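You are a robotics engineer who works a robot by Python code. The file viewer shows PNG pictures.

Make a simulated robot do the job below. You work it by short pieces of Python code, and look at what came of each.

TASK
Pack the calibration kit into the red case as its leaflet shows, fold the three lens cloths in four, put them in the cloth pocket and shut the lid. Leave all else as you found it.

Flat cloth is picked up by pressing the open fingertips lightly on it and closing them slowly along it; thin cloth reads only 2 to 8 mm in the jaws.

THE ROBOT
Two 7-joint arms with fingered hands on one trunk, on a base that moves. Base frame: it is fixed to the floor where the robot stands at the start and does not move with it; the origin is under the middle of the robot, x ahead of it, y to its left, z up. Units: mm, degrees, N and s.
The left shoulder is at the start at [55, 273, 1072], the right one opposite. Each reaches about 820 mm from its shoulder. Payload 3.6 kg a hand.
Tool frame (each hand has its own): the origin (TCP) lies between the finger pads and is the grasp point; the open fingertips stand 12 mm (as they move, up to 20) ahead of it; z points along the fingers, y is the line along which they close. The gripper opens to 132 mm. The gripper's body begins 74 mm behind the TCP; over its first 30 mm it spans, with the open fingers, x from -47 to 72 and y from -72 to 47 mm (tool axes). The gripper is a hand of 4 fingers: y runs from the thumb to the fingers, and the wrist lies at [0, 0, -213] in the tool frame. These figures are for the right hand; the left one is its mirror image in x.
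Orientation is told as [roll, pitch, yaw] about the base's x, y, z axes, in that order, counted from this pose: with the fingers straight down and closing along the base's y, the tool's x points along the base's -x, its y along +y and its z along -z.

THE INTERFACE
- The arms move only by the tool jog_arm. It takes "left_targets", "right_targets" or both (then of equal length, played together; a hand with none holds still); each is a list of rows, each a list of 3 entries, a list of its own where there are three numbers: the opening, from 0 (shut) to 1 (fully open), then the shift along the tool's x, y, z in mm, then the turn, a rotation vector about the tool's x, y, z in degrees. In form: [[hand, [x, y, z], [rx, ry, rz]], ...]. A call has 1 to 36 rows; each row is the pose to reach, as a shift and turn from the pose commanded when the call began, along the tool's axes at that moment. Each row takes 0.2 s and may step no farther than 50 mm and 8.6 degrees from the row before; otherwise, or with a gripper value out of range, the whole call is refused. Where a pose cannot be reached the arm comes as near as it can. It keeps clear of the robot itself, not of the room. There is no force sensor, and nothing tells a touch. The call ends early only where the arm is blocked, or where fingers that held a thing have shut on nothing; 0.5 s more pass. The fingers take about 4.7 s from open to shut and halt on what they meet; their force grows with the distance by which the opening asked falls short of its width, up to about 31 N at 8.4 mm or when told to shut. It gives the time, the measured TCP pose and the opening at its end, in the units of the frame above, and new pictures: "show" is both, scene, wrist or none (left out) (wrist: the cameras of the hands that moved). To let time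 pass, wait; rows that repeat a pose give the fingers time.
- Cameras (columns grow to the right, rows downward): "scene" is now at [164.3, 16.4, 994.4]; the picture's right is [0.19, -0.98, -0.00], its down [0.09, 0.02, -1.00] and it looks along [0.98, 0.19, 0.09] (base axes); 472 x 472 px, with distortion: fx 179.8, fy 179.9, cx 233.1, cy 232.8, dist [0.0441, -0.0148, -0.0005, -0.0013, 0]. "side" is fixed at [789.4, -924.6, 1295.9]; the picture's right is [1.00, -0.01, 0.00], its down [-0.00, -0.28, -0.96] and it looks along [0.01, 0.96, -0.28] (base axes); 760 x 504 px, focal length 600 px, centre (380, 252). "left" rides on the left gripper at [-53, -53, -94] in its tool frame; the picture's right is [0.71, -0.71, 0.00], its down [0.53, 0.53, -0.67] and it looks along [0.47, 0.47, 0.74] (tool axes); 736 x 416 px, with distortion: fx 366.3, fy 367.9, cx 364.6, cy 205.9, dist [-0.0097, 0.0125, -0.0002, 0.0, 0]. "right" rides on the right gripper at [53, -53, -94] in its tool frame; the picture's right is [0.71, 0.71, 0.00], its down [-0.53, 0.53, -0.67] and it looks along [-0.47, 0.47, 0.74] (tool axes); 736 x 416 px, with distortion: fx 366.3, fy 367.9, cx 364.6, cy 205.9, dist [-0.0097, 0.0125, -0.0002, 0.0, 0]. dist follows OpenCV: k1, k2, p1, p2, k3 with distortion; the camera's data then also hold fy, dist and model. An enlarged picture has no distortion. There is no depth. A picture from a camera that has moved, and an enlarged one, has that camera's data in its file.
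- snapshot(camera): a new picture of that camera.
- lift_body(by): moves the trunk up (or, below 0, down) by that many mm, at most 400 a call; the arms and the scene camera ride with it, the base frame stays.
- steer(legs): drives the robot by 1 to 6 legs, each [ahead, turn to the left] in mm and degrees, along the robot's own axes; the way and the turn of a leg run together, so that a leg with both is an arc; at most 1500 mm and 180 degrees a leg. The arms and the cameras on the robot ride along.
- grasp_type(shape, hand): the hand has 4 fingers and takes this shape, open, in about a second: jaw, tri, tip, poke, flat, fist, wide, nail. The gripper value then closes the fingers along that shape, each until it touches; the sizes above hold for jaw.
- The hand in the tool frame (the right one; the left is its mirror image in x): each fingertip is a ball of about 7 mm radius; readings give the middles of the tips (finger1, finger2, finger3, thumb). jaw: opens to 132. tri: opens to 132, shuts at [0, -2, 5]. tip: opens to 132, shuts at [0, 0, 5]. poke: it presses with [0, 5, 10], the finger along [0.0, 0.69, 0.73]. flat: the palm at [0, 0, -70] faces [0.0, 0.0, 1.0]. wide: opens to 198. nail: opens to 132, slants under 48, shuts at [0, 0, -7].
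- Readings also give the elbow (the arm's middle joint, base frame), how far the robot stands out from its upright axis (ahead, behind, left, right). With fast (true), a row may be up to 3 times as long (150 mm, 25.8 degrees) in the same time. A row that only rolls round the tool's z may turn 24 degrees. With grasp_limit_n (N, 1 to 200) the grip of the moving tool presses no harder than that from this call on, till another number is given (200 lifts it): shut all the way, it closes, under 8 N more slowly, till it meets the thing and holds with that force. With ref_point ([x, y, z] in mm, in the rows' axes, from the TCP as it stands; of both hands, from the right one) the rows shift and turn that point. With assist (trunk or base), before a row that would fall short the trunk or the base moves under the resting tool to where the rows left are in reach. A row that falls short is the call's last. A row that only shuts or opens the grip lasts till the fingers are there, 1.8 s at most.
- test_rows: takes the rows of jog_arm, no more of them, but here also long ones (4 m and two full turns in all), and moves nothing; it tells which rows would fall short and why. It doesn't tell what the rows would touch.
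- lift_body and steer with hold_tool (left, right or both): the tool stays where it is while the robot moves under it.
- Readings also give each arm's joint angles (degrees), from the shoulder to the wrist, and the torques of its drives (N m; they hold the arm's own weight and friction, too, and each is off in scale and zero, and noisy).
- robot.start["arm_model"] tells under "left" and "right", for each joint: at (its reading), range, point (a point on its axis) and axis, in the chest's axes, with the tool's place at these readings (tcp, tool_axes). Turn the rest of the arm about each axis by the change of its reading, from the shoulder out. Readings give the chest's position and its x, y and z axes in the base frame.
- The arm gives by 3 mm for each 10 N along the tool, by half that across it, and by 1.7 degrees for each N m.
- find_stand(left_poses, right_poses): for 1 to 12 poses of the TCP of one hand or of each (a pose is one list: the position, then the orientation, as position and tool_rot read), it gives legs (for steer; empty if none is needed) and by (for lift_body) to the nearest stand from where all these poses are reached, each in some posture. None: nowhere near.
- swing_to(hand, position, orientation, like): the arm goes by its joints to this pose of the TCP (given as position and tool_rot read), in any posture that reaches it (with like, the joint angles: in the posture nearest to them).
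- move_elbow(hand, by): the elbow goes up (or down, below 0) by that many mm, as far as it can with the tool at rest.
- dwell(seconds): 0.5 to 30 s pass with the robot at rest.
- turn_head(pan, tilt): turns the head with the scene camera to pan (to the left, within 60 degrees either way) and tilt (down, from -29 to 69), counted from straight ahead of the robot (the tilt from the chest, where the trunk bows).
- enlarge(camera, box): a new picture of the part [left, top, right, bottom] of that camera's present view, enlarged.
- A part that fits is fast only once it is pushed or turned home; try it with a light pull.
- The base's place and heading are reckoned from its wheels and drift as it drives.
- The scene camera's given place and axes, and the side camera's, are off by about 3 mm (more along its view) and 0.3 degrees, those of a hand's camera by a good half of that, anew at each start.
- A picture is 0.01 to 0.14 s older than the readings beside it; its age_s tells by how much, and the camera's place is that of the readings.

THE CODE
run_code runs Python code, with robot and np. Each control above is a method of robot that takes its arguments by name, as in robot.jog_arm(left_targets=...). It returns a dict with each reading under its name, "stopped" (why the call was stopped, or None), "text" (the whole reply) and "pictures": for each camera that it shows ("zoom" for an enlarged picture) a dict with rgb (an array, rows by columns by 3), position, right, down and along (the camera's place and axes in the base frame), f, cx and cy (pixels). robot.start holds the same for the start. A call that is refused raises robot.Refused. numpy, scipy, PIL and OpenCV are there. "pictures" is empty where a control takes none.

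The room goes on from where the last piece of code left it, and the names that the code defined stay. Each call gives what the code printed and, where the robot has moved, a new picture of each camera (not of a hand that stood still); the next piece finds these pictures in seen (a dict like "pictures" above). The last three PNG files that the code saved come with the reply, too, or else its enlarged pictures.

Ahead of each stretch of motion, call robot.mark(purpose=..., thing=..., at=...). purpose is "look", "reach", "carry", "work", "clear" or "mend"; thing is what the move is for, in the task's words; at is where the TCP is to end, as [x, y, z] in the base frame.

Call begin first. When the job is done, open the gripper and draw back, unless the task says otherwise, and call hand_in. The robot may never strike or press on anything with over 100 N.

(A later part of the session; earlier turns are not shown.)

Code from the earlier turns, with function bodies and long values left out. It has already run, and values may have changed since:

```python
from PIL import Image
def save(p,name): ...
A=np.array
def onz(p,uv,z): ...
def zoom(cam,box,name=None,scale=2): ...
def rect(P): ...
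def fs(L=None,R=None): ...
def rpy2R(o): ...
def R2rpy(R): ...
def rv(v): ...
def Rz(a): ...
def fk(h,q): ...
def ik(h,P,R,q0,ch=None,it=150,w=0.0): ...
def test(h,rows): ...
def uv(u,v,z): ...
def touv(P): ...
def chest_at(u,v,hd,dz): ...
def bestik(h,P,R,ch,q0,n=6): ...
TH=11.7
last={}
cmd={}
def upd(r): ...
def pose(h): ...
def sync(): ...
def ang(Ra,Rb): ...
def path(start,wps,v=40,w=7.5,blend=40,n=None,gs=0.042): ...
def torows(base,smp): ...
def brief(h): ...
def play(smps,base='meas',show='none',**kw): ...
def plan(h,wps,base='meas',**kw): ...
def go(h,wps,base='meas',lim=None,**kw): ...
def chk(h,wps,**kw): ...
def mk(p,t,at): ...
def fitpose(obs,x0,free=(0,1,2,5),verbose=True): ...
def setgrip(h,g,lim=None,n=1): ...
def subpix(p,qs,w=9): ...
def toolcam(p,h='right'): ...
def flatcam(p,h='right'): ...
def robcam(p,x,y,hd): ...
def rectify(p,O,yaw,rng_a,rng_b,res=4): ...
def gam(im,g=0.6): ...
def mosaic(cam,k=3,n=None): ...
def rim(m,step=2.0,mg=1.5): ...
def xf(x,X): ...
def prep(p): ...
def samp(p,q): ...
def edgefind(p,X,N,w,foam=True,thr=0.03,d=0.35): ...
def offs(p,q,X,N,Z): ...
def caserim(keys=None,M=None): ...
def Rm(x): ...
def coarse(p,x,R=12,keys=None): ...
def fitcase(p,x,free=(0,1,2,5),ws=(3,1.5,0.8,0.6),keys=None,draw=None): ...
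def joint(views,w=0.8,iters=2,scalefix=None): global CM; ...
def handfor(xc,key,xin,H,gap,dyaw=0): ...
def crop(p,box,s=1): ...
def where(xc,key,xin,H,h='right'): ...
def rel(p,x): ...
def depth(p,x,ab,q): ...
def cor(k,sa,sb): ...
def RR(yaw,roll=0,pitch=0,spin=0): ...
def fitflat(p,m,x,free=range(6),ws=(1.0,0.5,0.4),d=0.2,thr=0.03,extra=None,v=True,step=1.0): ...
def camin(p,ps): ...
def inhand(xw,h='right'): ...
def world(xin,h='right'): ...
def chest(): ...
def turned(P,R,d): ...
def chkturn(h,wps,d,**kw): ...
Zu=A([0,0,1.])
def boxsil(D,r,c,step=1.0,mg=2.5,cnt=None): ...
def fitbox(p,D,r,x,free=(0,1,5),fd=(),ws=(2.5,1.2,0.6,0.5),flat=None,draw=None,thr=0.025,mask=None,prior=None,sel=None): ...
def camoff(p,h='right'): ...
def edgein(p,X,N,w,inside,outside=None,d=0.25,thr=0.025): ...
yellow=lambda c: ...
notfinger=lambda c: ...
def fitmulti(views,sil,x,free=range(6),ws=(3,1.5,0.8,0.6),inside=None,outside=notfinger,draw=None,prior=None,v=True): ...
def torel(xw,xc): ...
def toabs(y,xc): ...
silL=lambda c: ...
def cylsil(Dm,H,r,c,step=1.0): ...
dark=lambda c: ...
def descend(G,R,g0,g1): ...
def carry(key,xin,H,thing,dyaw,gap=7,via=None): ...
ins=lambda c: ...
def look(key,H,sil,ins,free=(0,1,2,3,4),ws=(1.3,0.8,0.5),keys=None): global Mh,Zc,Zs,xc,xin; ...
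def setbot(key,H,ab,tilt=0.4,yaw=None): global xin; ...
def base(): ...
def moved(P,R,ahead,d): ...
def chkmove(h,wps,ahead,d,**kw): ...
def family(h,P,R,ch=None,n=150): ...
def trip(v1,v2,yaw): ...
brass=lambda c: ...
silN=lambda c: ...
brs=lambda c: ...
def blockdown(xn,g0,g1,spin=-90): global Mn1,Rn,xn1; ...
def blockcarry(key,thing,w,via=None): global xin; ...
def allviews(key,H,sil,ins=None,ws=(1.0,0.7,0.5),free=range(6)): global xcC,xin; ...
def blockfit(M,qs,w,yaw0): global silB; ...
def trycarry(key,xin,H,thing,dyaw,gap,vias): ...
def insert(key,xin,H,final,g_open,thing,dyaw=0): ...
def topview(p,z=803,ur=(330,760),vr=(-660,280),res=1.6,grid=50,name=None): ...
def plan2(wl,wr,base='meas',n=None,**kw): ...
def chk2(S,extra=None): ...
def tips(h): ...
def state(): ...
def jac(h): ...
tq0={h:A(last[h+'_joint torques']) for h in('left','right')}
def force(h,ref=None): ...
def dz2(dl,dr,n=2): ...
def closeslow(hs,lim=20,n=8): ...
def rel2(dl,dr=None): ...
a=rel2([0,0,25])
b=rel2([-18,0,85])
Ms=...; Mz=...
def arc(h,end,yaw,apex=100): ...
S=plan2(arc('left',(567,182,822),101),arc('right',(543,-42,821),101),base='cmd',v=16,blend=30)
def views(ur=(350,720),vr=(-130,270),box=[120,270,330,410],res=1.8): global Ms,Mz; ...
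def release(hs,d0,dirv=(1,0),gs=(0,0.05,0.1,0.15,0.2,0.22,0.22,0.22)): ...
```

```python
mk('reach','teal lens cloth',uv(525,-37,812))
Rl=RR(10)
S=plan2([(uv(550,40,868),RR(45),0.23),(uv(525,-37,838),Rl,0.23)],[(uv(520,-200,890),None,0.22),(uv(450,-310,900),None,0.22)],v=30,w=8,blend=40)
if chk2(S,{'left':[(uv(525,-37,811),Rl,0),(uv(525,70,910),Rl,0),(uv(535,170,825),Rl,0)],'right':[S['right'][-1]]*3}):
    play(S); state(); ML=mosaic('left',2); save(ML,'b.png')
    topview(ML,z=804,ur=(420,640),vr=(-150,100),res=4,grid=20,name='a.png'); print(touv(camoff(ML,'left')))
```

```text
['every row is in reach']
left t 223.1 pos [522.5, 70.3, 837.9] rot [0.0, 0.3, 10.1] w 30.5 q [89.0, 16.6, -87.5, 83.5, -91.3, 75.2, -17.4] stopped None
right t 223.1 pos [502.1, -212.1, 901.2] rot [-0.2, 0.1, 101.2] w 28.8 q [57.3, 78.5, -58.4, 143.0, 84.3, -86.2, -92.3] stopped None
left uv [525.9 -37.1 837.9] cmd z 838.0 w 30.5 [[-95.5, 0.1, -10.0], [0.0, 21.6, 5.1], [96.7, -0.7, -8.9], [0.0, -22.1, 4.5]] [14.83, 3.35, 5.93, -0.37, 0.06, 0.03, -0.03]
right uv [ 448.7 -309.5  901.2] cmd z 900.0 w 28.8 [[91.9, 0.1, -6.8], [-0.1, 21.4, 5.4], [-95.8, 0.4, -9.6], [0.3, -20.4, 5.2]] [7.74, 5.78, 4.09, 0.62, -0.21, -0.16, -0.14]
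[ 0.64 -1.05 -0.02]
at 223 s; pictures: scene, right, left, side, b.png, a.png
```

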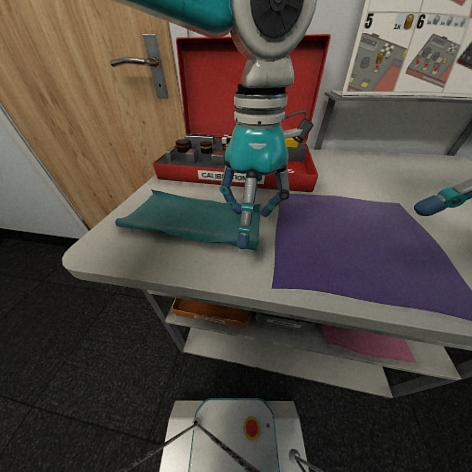

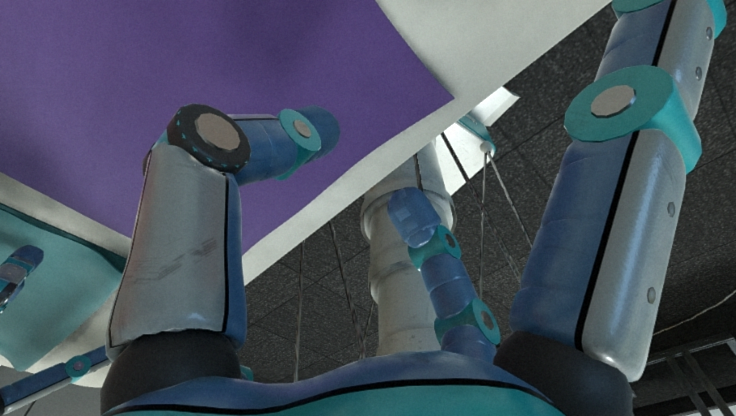

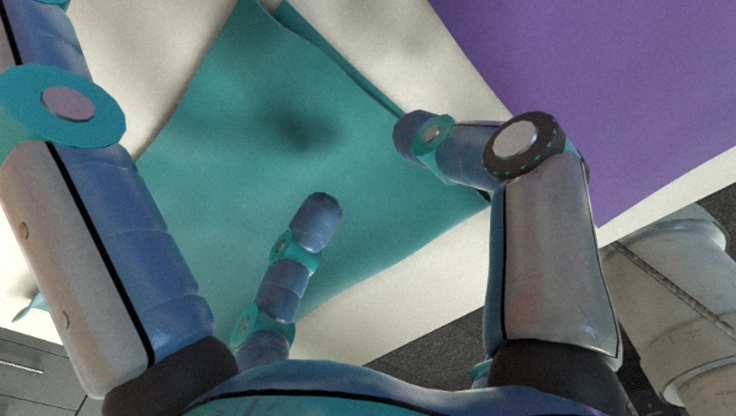

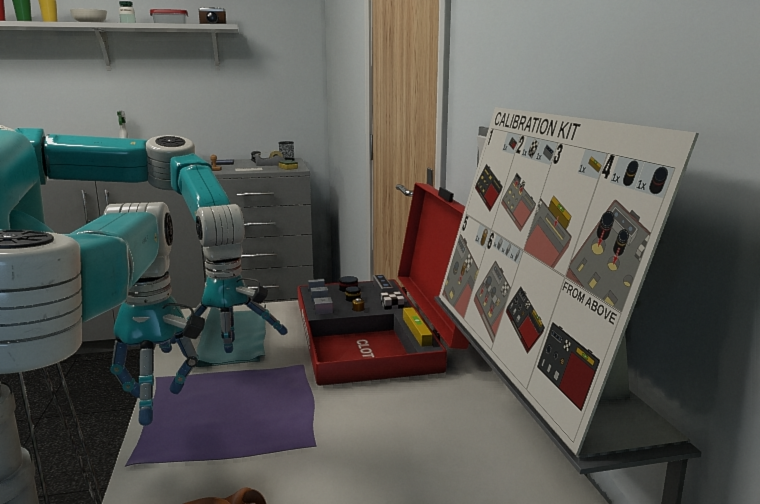

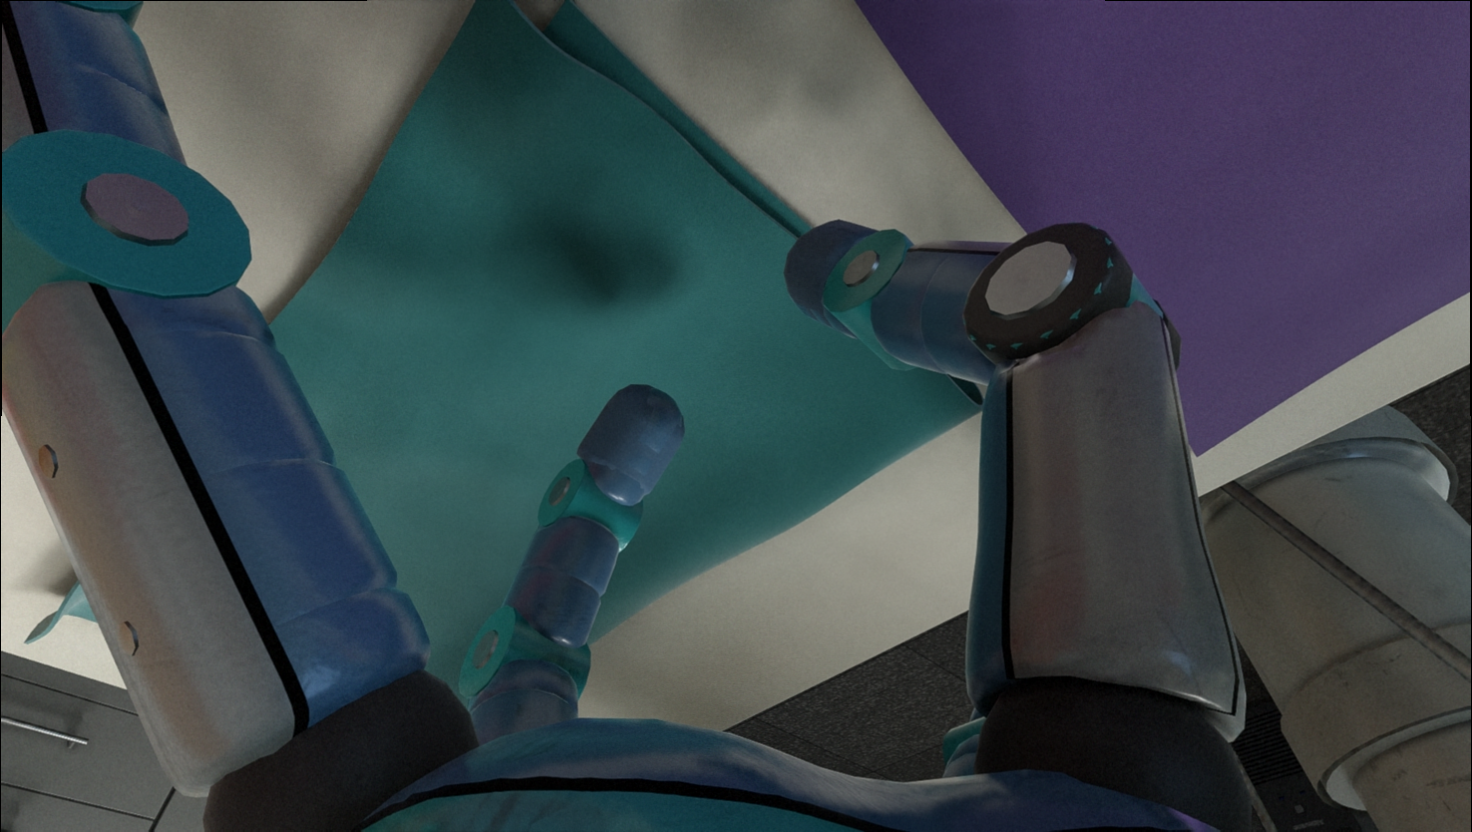

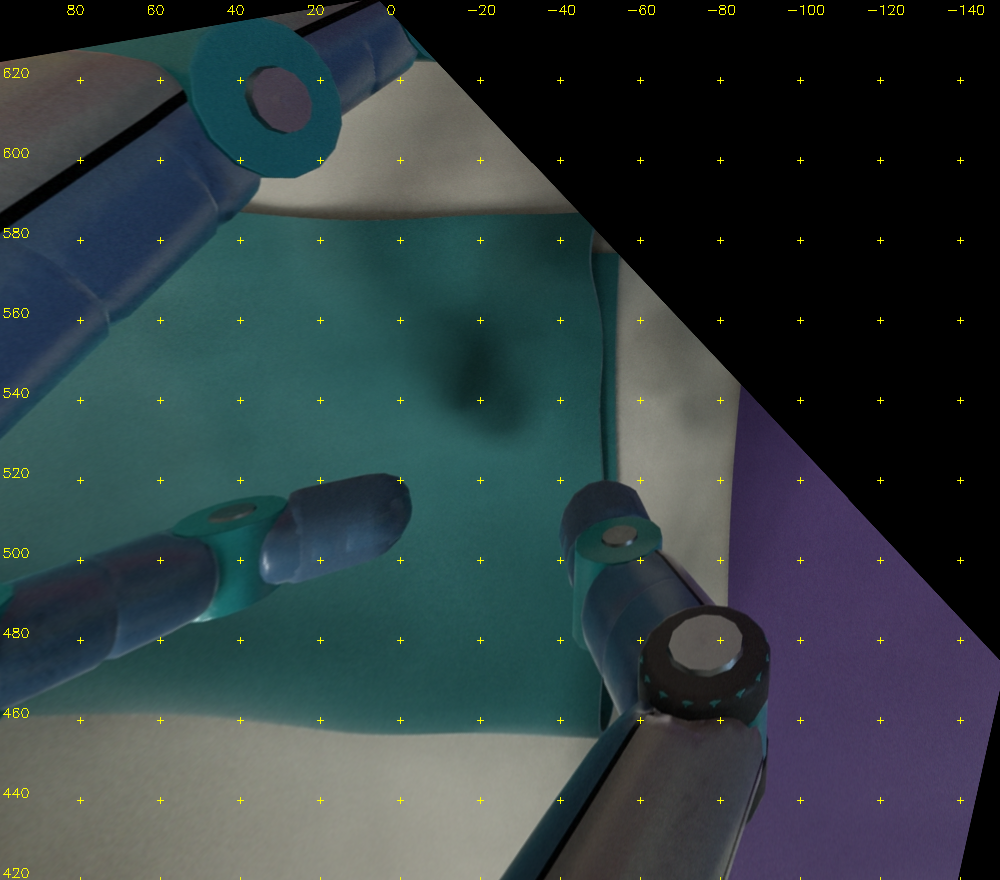

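```python
import inspect
state()
```

```text
left uv [525.9 -37.1 837.9] cmd z 838.0 w 30.5 [[-95.5, 0.1, -10.0], [0.0, 21.6, 5.1], [96.7, -0.7, -8.9], [0.0, -22.1, 4.5]] [14.83, 3.35, 5.93, -0.37, 0.06, 0.03, -0.03]
right uv [ 448.7 -309.5  901.2] cmd z 900.0 w 28.8 [[91.9, 0.1, -6.8], [-0.1, 21.4, 5.4], [-95.8, 0.4, -9.6], [0.3, -20.4, 5.2]] [7.74, 5.78, 4.09, 0.62, -0.21, -0.16, -0.14]
at 223 s; pictures: none, as the robot has not moved
```

```python
views(ur=(350,720),vr=(-400,270),box=[120,250,480,430],res=1.2)
p=robot.snapshot(camera='left')['pictures']['left']; save(p,'c.png')
```

```text
at 223 s; pictures: b.png, a.png, c.png
```

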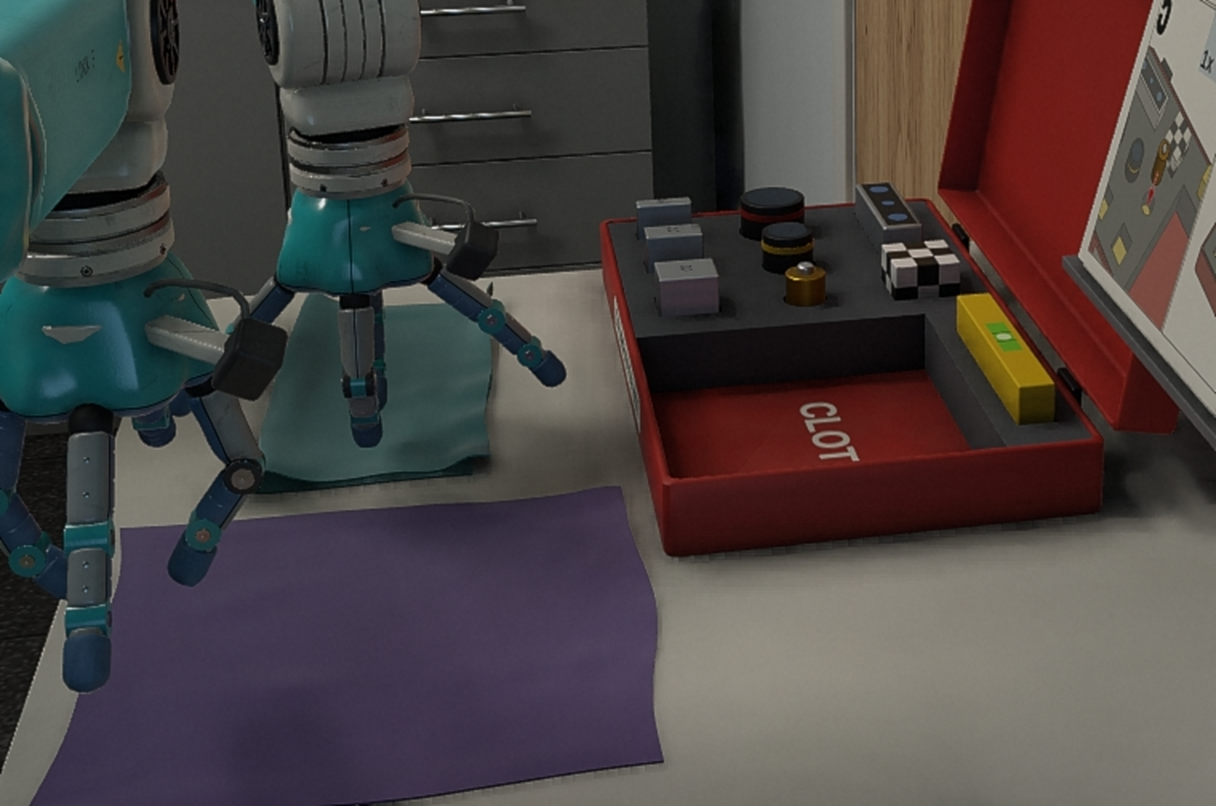

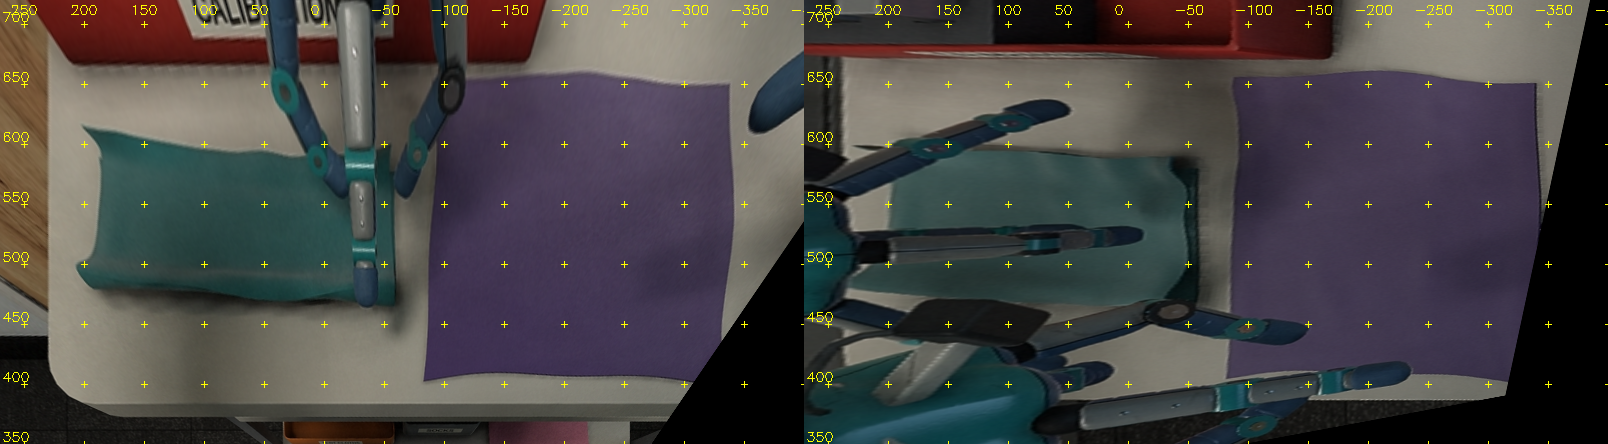

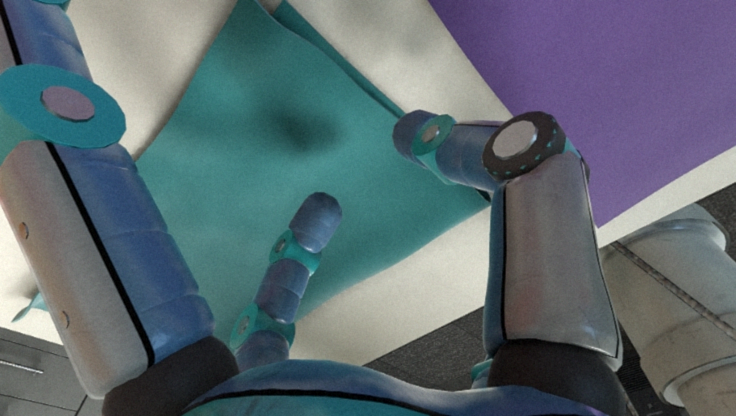

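```python
P=uv(524,-36,810.5)
mk('reach','teal lens cloth',P)
tq0['left']=A(last['left_joint torques'])
go('left',[(uv(524,-36,820),Rl,None),(P,None,None)],base='cmd',v=14,blend=0)
state(); print(force('left'))
p=robot.snapshot(camera='left')['pictures']['left']; save(p,'c.png')
closeslow(['left'])
q=zoom('side',[170,290,300,380],'b.png',1.4)
```

```text
left t 224.2 pos [521.0, 70.9, 813.0] rot [0.2, 0.1, 10.1] w 31.1 q [86.8, 15.3, -89.3, 82.0, -93.3, 73.3, -17.6] stopped None
left uv [524.6 -36.2 813. ] cmd z 810.5 w 31.1 [[-95.5, 0.1, -10.0], [-0.1, 20.2, 4.7], [96.7, -0.7, -8.9], [0.0, -22.1, 4.5]] [12.65, 2.38, 4.46, -0.05, 0.06, -0.29, 0.04]
right uv [ 448.9 -309.4  900.8] cmd z 900.0 w 28.8 [[91.9, 0.1, -6.8], [-0.1, 21.4, 5.4], [-95.8, 0.4, -9.6], [0.3, -20.4, 5.2]] [6.97, 5.98, 4.14, 0.95, -0.14, -0.17, -0.08]
[-0.    1.12  5.93]
left t 226.6 pos [521.1, 70.5, 811.8] rot [0.0, 0.2, 10.1] w 12.6 q [86.7, 15.3, -89.3, 82.0, -93.3, 73.1, -17.6] stopped None
left uv [524.6 -36.6 811.8] cmd z 810.5 w 12.6 [[-83.5, 0.3, -0.1], [-0.1, 5.7, 1.6], [76.1, -0.1, 3.9], [0.5, -7.2, 3.0]] [13.11, 3.21, 4.91, -0.19, 0.07, 0.02, 0.02]
right uv [ 449.1 -309.2  900.7] cmd z 900.0 w 28.8 [[91.9, 0.1, -6.8], [-0.1, 21.4, 5.4], [-95.8, 0.4, -9.6], [0.3, -20.4, 5.2]] [7.79, 6.33, 4.29, 0.75, -0.1, -0.18, -0.04]
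at 227 s; pictures: scene, left, side, c.png, b.png
```

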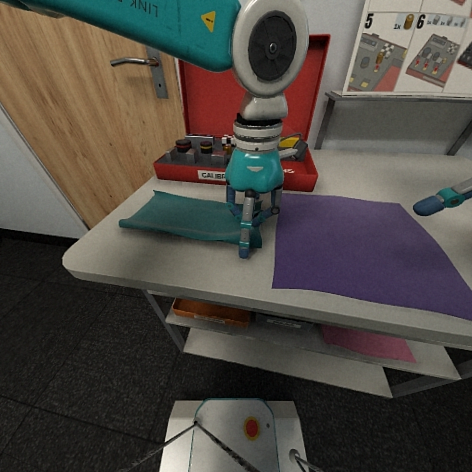

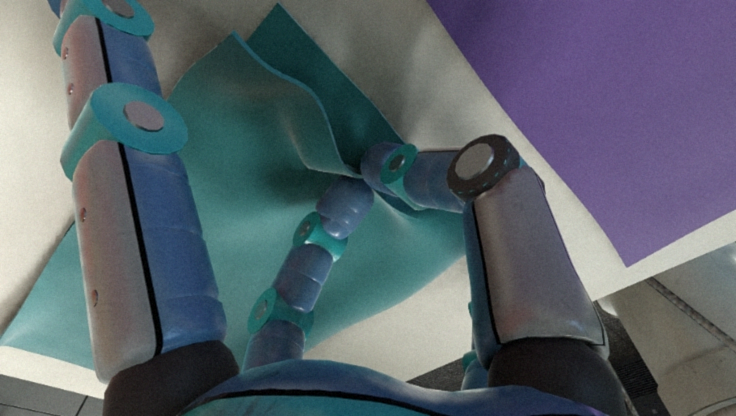

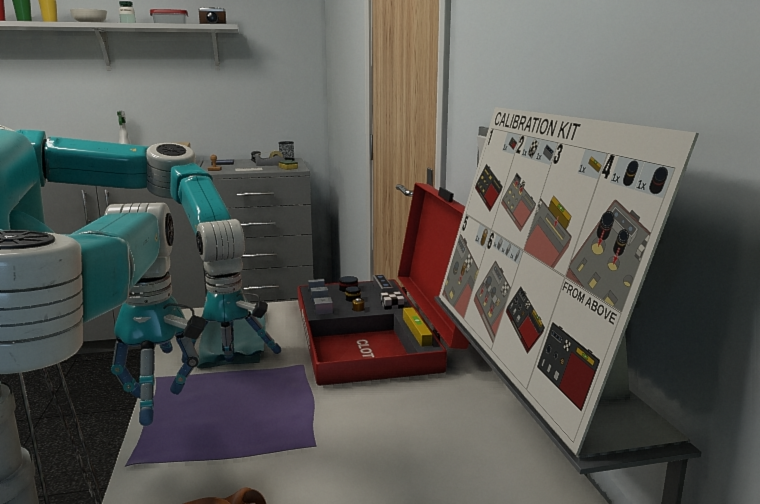

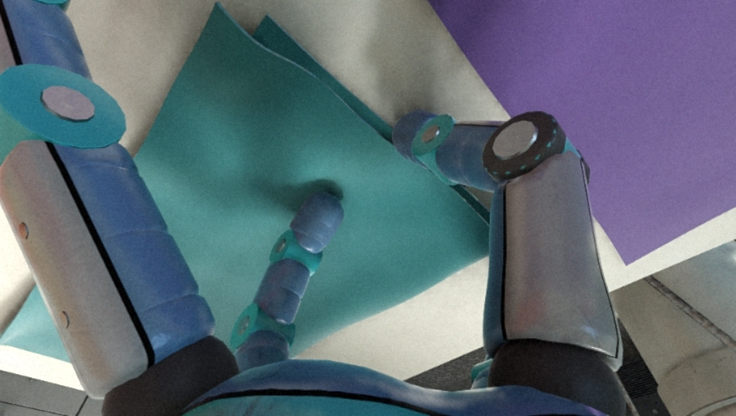

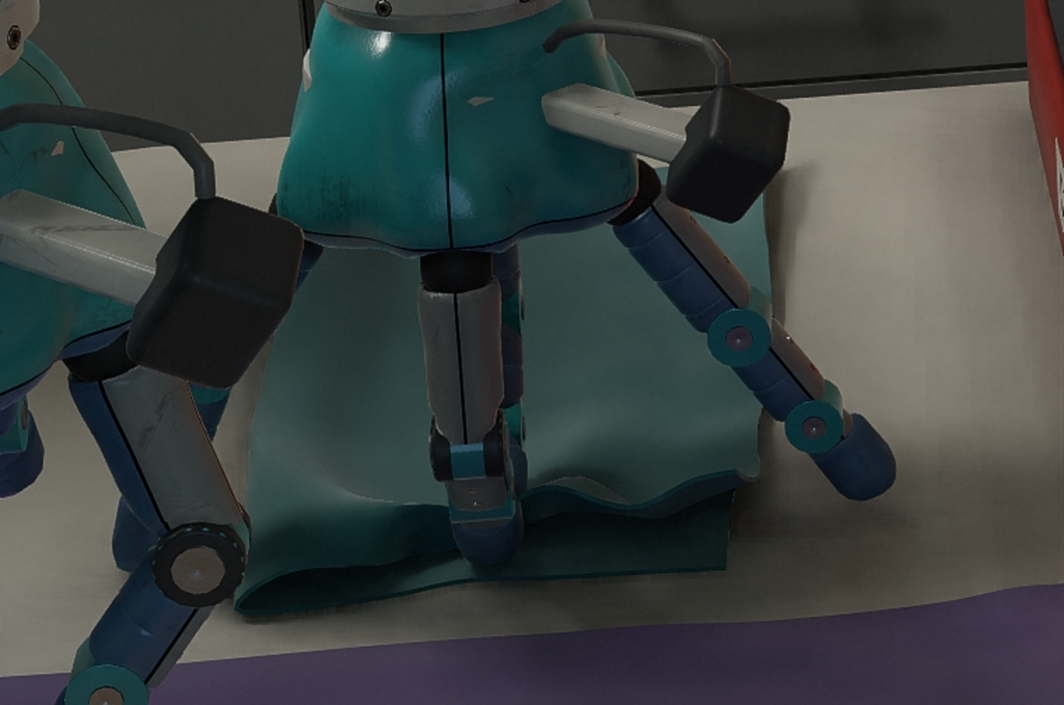

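```python
mk('work','teal lens cloth',uv(535,168,824))
go('left',[(uv(524,-34,834),None,None)],base='cmd',v=14,blend=0)
state()
q=zoom('side',[170,290,300,380],'b.png',1.4)
q=zoom('scene',[170,150,310,280],'a.png',2)
```

```text
left t 227.8 pos [520.3, 72.9, 834.7] rot [0.0, 0.3, 10.0] w 12.6 q [88.6, 17.0, -87.8, 84.2, -91.7, 74.9, -17.2] stopped None
left uv [524.3 -34.1 834.7] cmd z 834.0 w 12.6 [[-85.1, 0.0, 0.7], [-0.1, 5.7, 1.6], [74.8, -0.3, 3.3], [0.5, -7.2, 3.0]] [14.78, 4.31, 5.92, 0.18, 0.05, 0.03, 0.04]
right uv [ 449.2 -309.2  900.7] cmd z 900.0 w 28.8 [[91.9, 0.1, -6.8], [-0.1, 21.4, 5.4], [-95.8, 0.4, -9.6], [0.3, -20.4, 5.2]] [7.74, 6.35, 4.34, 1.12, -0.14, -0.17, -0.1]
at 228 s; pictures: scene, left, side, b.png, a.png
```

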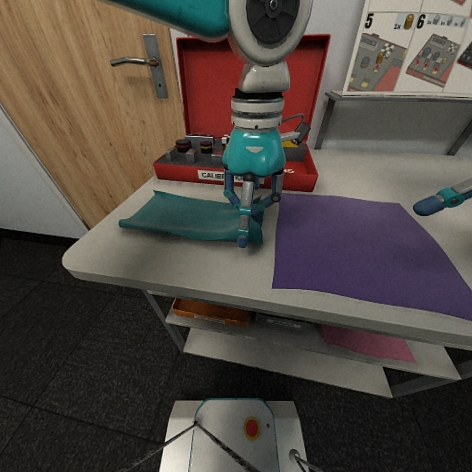

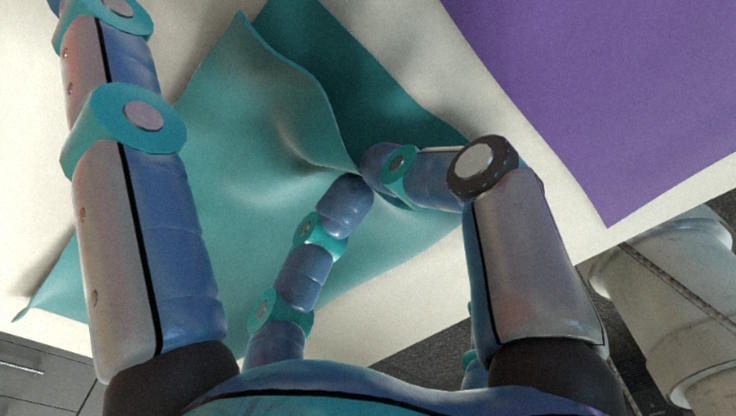

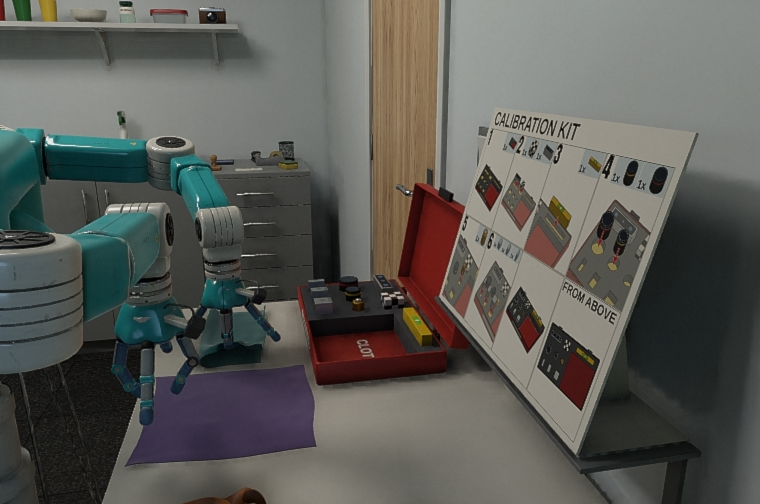

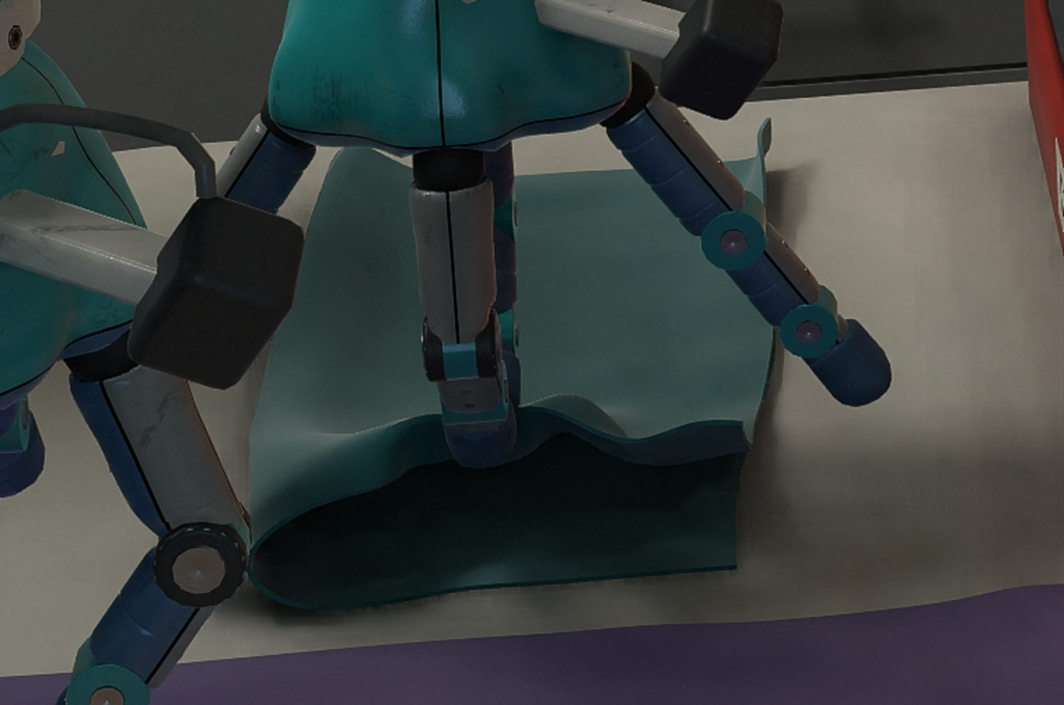

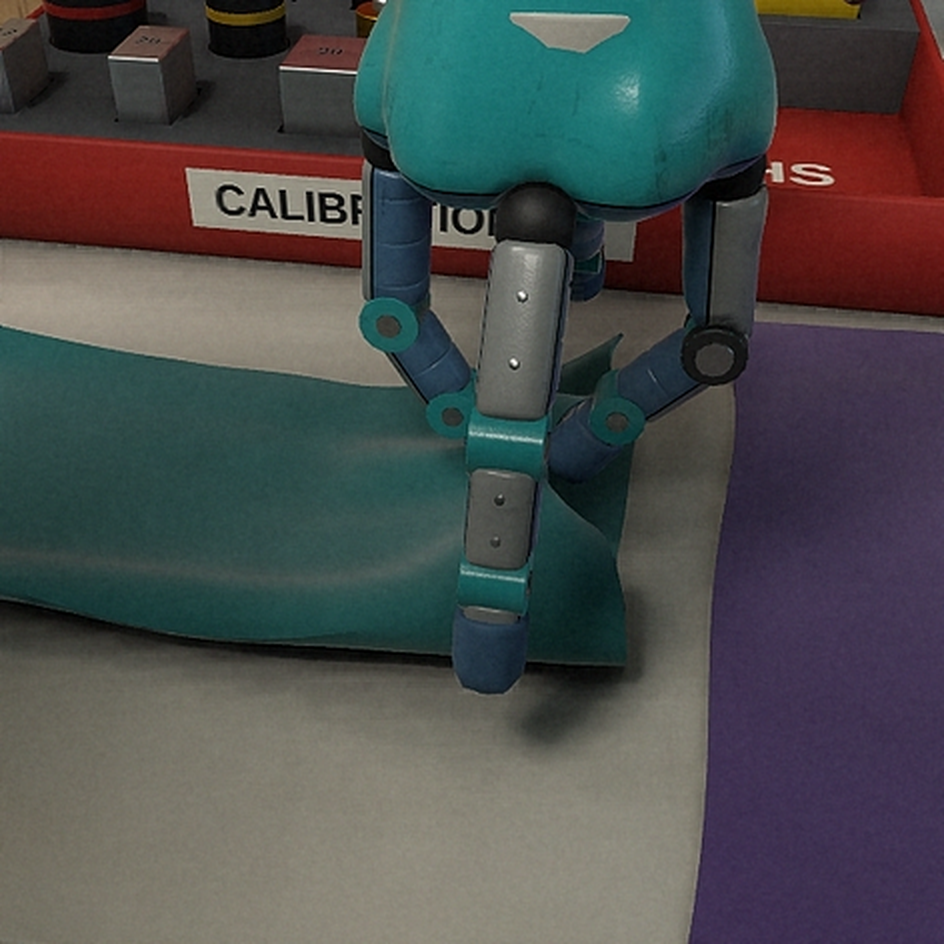

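```python
p2=dict(p); p2['position']=A(p['position'])+uv(524.6,-36.6,811.8)-uv(524.6,-36.2,813)
print('before',touv(onz(p,(267,16),801)).round(1),touv(onz(p,(385,125),801)).round(1), 'top corner',touv(onz(p,(217,3),808)).round(1))
print('after',touv(onz(p2,(278,3),801)).round(1),touv(onz(p2,(400,138),801)).round(1))
pn=seen['left']
for px in [(325,2),(380,68),(425,112),(465,138)]: print('now',touv(onz(pn,px,801)).round(1))
print('purple', touv(onz(p,(430,2),801)).round(1),touv(onz(p,(625,265),801)).round(1),touv(onz(pn,(607,227),801)).round(1))
Ml=mosaic('left',2); save(Ml,'c.png')
topview(Ml,z=801,ur=(430,640),vr=(-110,60),res=4,grid=20,name='a.png');
```

```text
before [576.7 -53.8 801. ] [530.7 -52.5 801. ] top corner [587.2 -50.4 808. ]
after [576.4 -59.1 801. ] [524.2 -53.4 801. ]
now [565.3 -59.8 801. ]
now [538.1 -56.9 801. ]
now [513.6 -56.8 801. ]
now [493.1 -60.4 801. ]
purple [547.8 -85.7 801. ] [399.7 -77.6 801. ] [399.6 -78.2 801. ]
at 228 s; pictures: c.png, a.png
```

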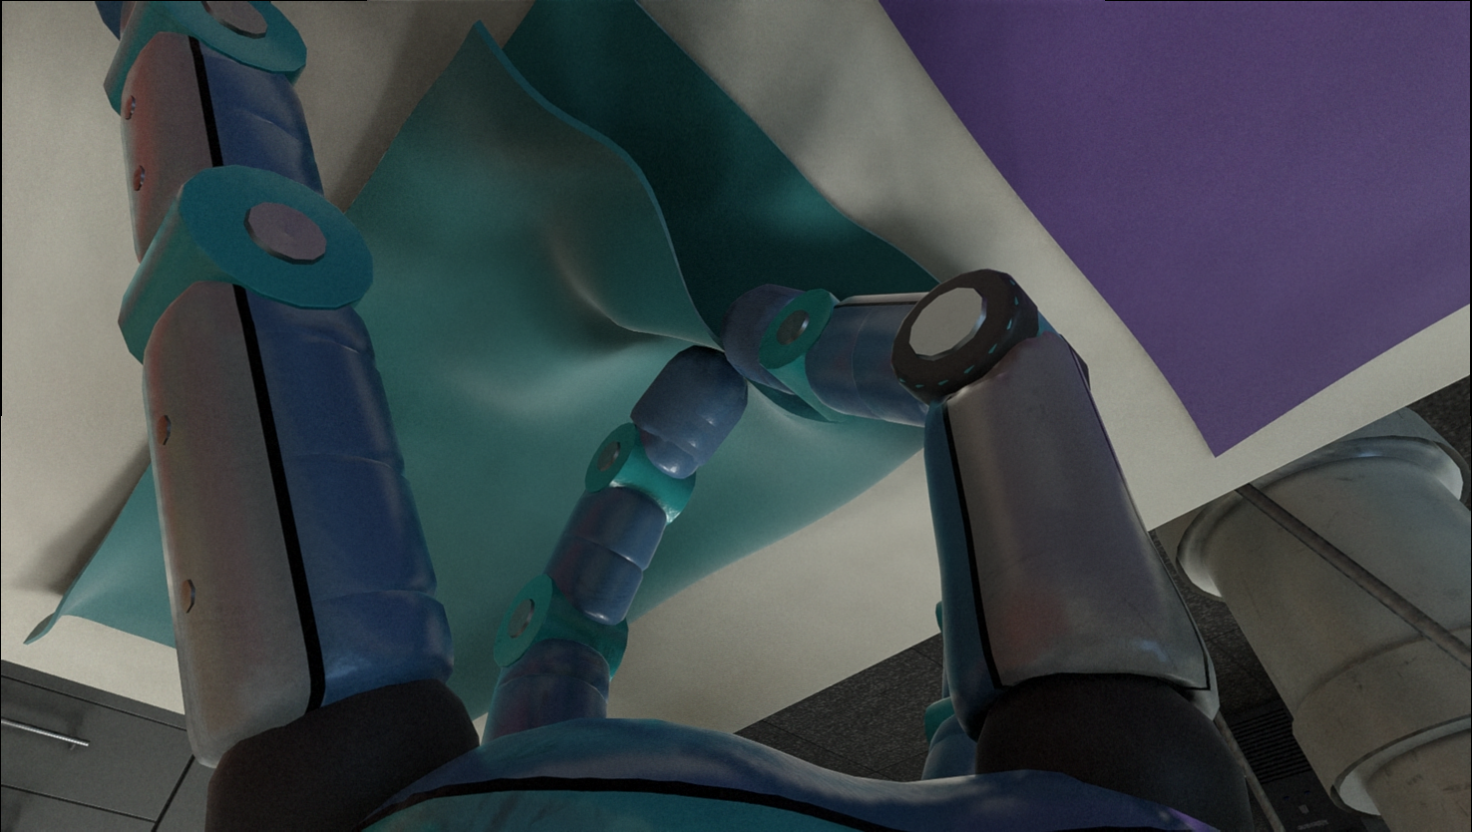

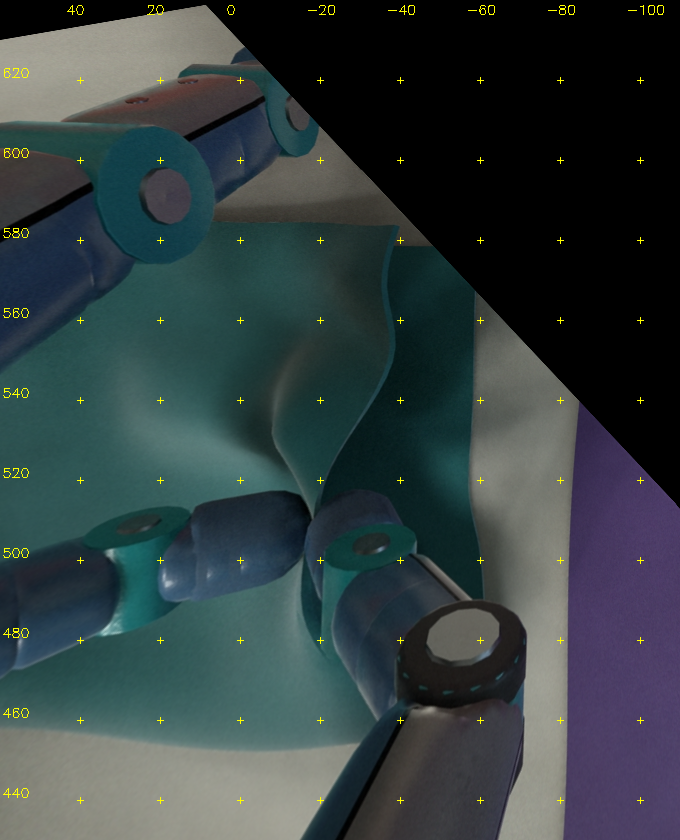

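```python
P=uv(524,-29,809.5)
mk('mend','teal lens cloth',P)
R2=RR(10,roll=2.0)
tq0['left']=A(last['left_joint torques'])
S=[(uv(524,-32,826),RR(10,1),0),(uv(524,-29.5,817),R2,0)]+[(uv(524,-29,z),R2,g) for z,g in zip([815,814.5,814,814,813.5,813,812,810.5],[0.04,0.08,0.12,0.16,0.2,0.23,0.23,0.23])]+[(P,R2,0.23)]
play({'left':S},'cmd'); state(); print(force('left')); print(tips('left')[:,2].round(1))
q=zoom('side',[170,290,300,380],'b.png',1.4)
Ml=mosaic('left',2); save(Ml,'c.png')
```

```text
left t 230.7 pos [520.0, 76.6, 813.3] rot [1.6, 0.1, 10.1] w 29.7 q [87.2, 15.5, -89.8, 82.2, -93.3, 74.2, -17.4] stopped None
left uv [524.7 -30.4 813.3] cmd z 809.5 w 29.7 [[-96.9, -0.4, -9.6], [0.0, 21.7, 4.7], [95.8, 0.4, -9.3], [-0.3, -20.6, 5.0]] [10.79, 3.67, 3.01, -0.3, -0.1, 0.24, 0.04]
right uv [ 448.9 -309.4  900.8] cmd z 900.0 w 28.8 [[91.9, 0.1, -6.8], [-0.1, 21.4, 5.4], [-95.8, 0.4, -9.6], [0.3, -20.4, 5.2]] [7.54, 6.04, 4.21, 0.39, -0.16, -0.19, -0.08]
[-0.64 -0.39 10.71]
[822.7 809.2 822.8 807.7]
at 231 s; pictures: scene, left, side, b.png, c.png
```

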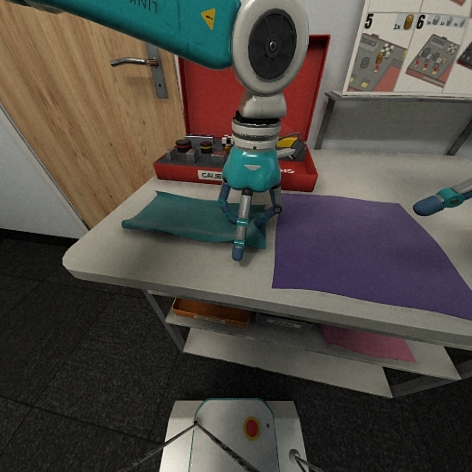

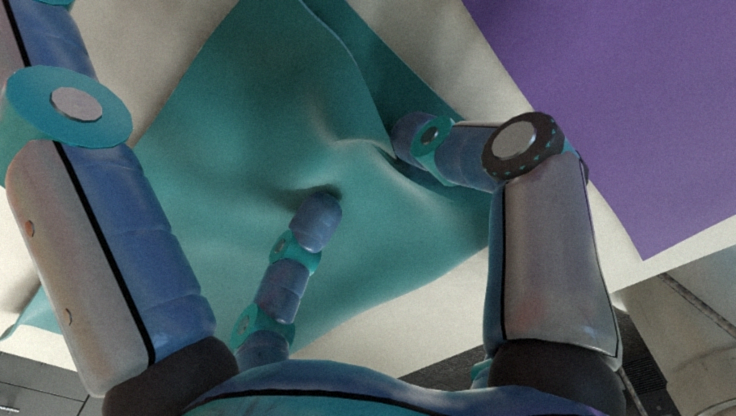

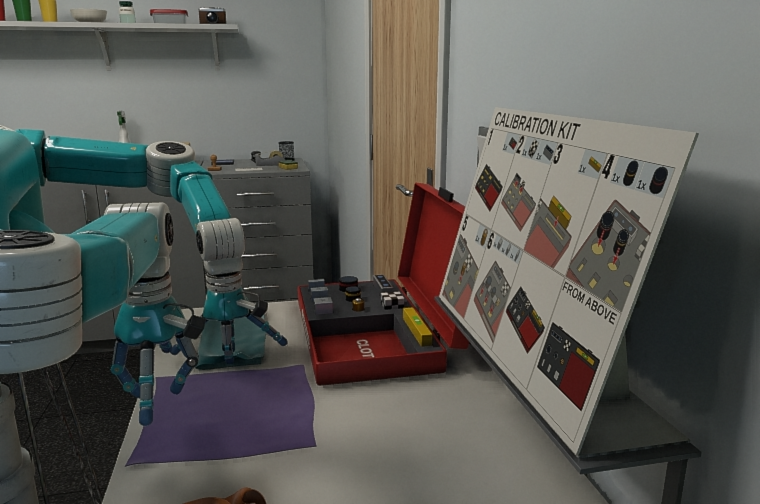

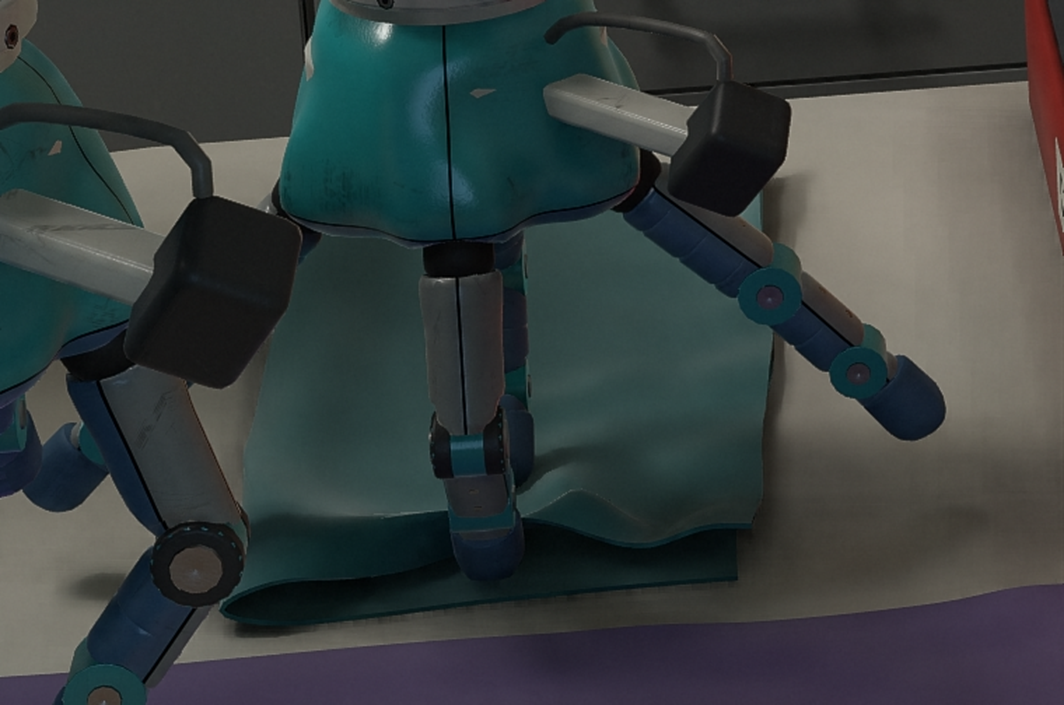

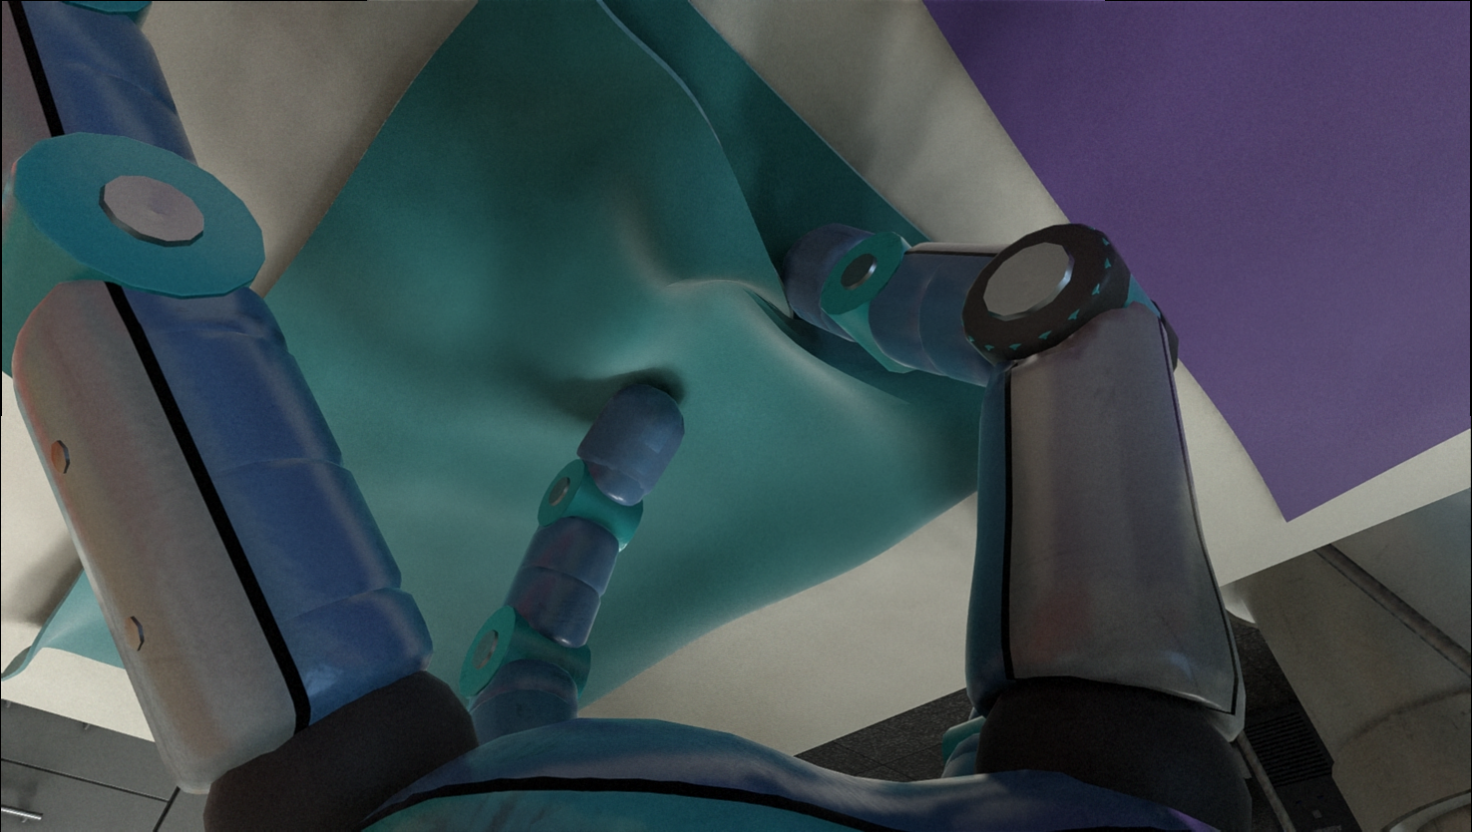

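```python
play({'left':[(uv(524,-29.3,809.7),RR(10,0.7),0.23)]},'cmd'); state(); print(force('left')); print(tips('left')[:,2].round(1))
```

```text
left t 231.4 pos [519.8, 77.5, 813.3] rot [0.5, -0.2, 10.1] w 29.4 q [86.9, 16.3, -89.6, 83.2, -93.8, 73.2, -17.2] stopped None
left uv [524.7 -29.5 813.3] cmd z 809.7 w 29.4 [[-96.9, -0.4, -9.6], [1.0, 20.5, 5.6], [95.8, 0.4, -9.3], [-0.3, -20.6, 5.0]] [11.43, 3.11, 3.7, 0.01, -0.02, -0.05, 0.0]
right uv [ 448.8 -309.2  900.7] cmd z 900.0 w 28.8 [[91.9, 0.1, -6.8], [-0.1, 21.4, 5.4], [-95.8, 0.4, -9.6], [0.3, -20.4, 5.2]] [7.73, 6.34, 4.54, 0.83, -0.12, -0.21, -0.07]
[-0.76  1.07  9.31]
[823.2 807.9 822.3 808.1]
at 231 s; pictures: scene, side
```

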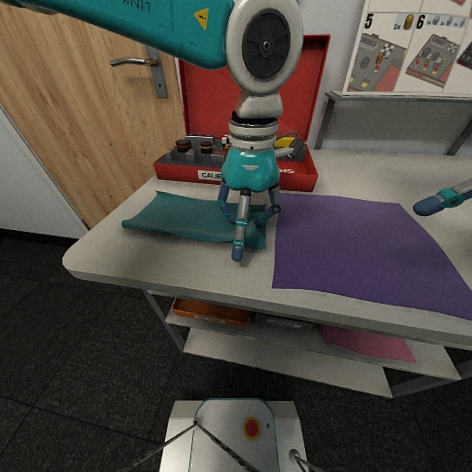

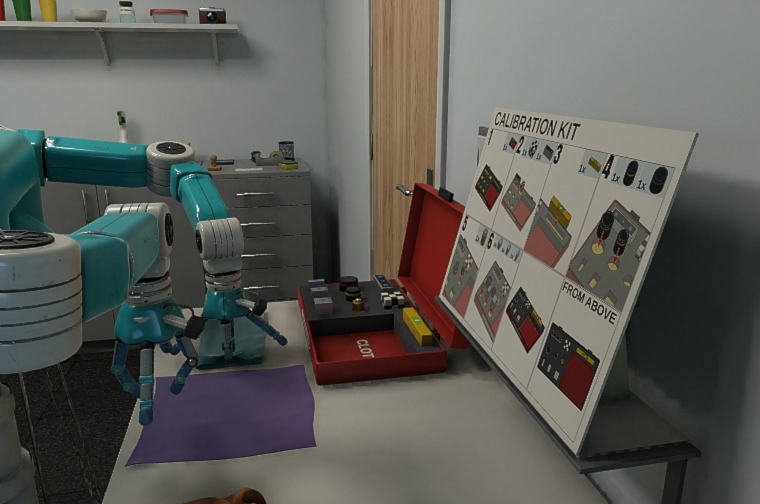

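```python
gs=np.r_[np.linspace(0.23,0,9)[1:],0]
S=[(uv(524,-29.3,z),RR(10,r),float(g)) for g,r,z in zip(gs,np.linspace(0.9,2.0,9),np.linspace(809.7,809.5,9))]
play({'left':S},'cmd',grasp_limit_n=20); state(); print(force('left')); print(tips('left')[:,2].round(1))
q=zoom('side',[170,290,300,380],'b.png',1.4)
Ml=mosaic('left',2); save(Ml,'c.png')
```

```text
left t 233.7 pos [519.9, 76.8, 811.3] rot [1.8, 0.2, 10.1] w 11.8 q [87.1, 15.2, -90.0, 81.9, -93.5, 74.2, -17.4] stopped None
left uv [524.7 -30.2 811.3] cmd z 809.5 w 11.8 [[-74.6, 0.0, 4.3], [0.4, 6.7, 1.0], [76.7, -0.4, 4.0], [-0.6, -7.4, 3.3]] [13.35, 3.35, 4.73, -0.09, -0.03, 0.03, 0.03]
right uv [ 449.  -309.3  900.7] cmd z 900.0 w 28.8 [[91.9, 0.1, -6.8], [-0.1, 21.4, 5.4], [-95.8, 0.4, -9.6], [0.3, -20.4, 5.2]] [7.64, 6.4, 4.59, 0.87, -0.08, -0.14, -0.09]
[-0.83  0.93  4.92]
[806.7 810.5 807.6 807.8]
at 234 s; pictures: scene, left, side, b.png, c.png
```

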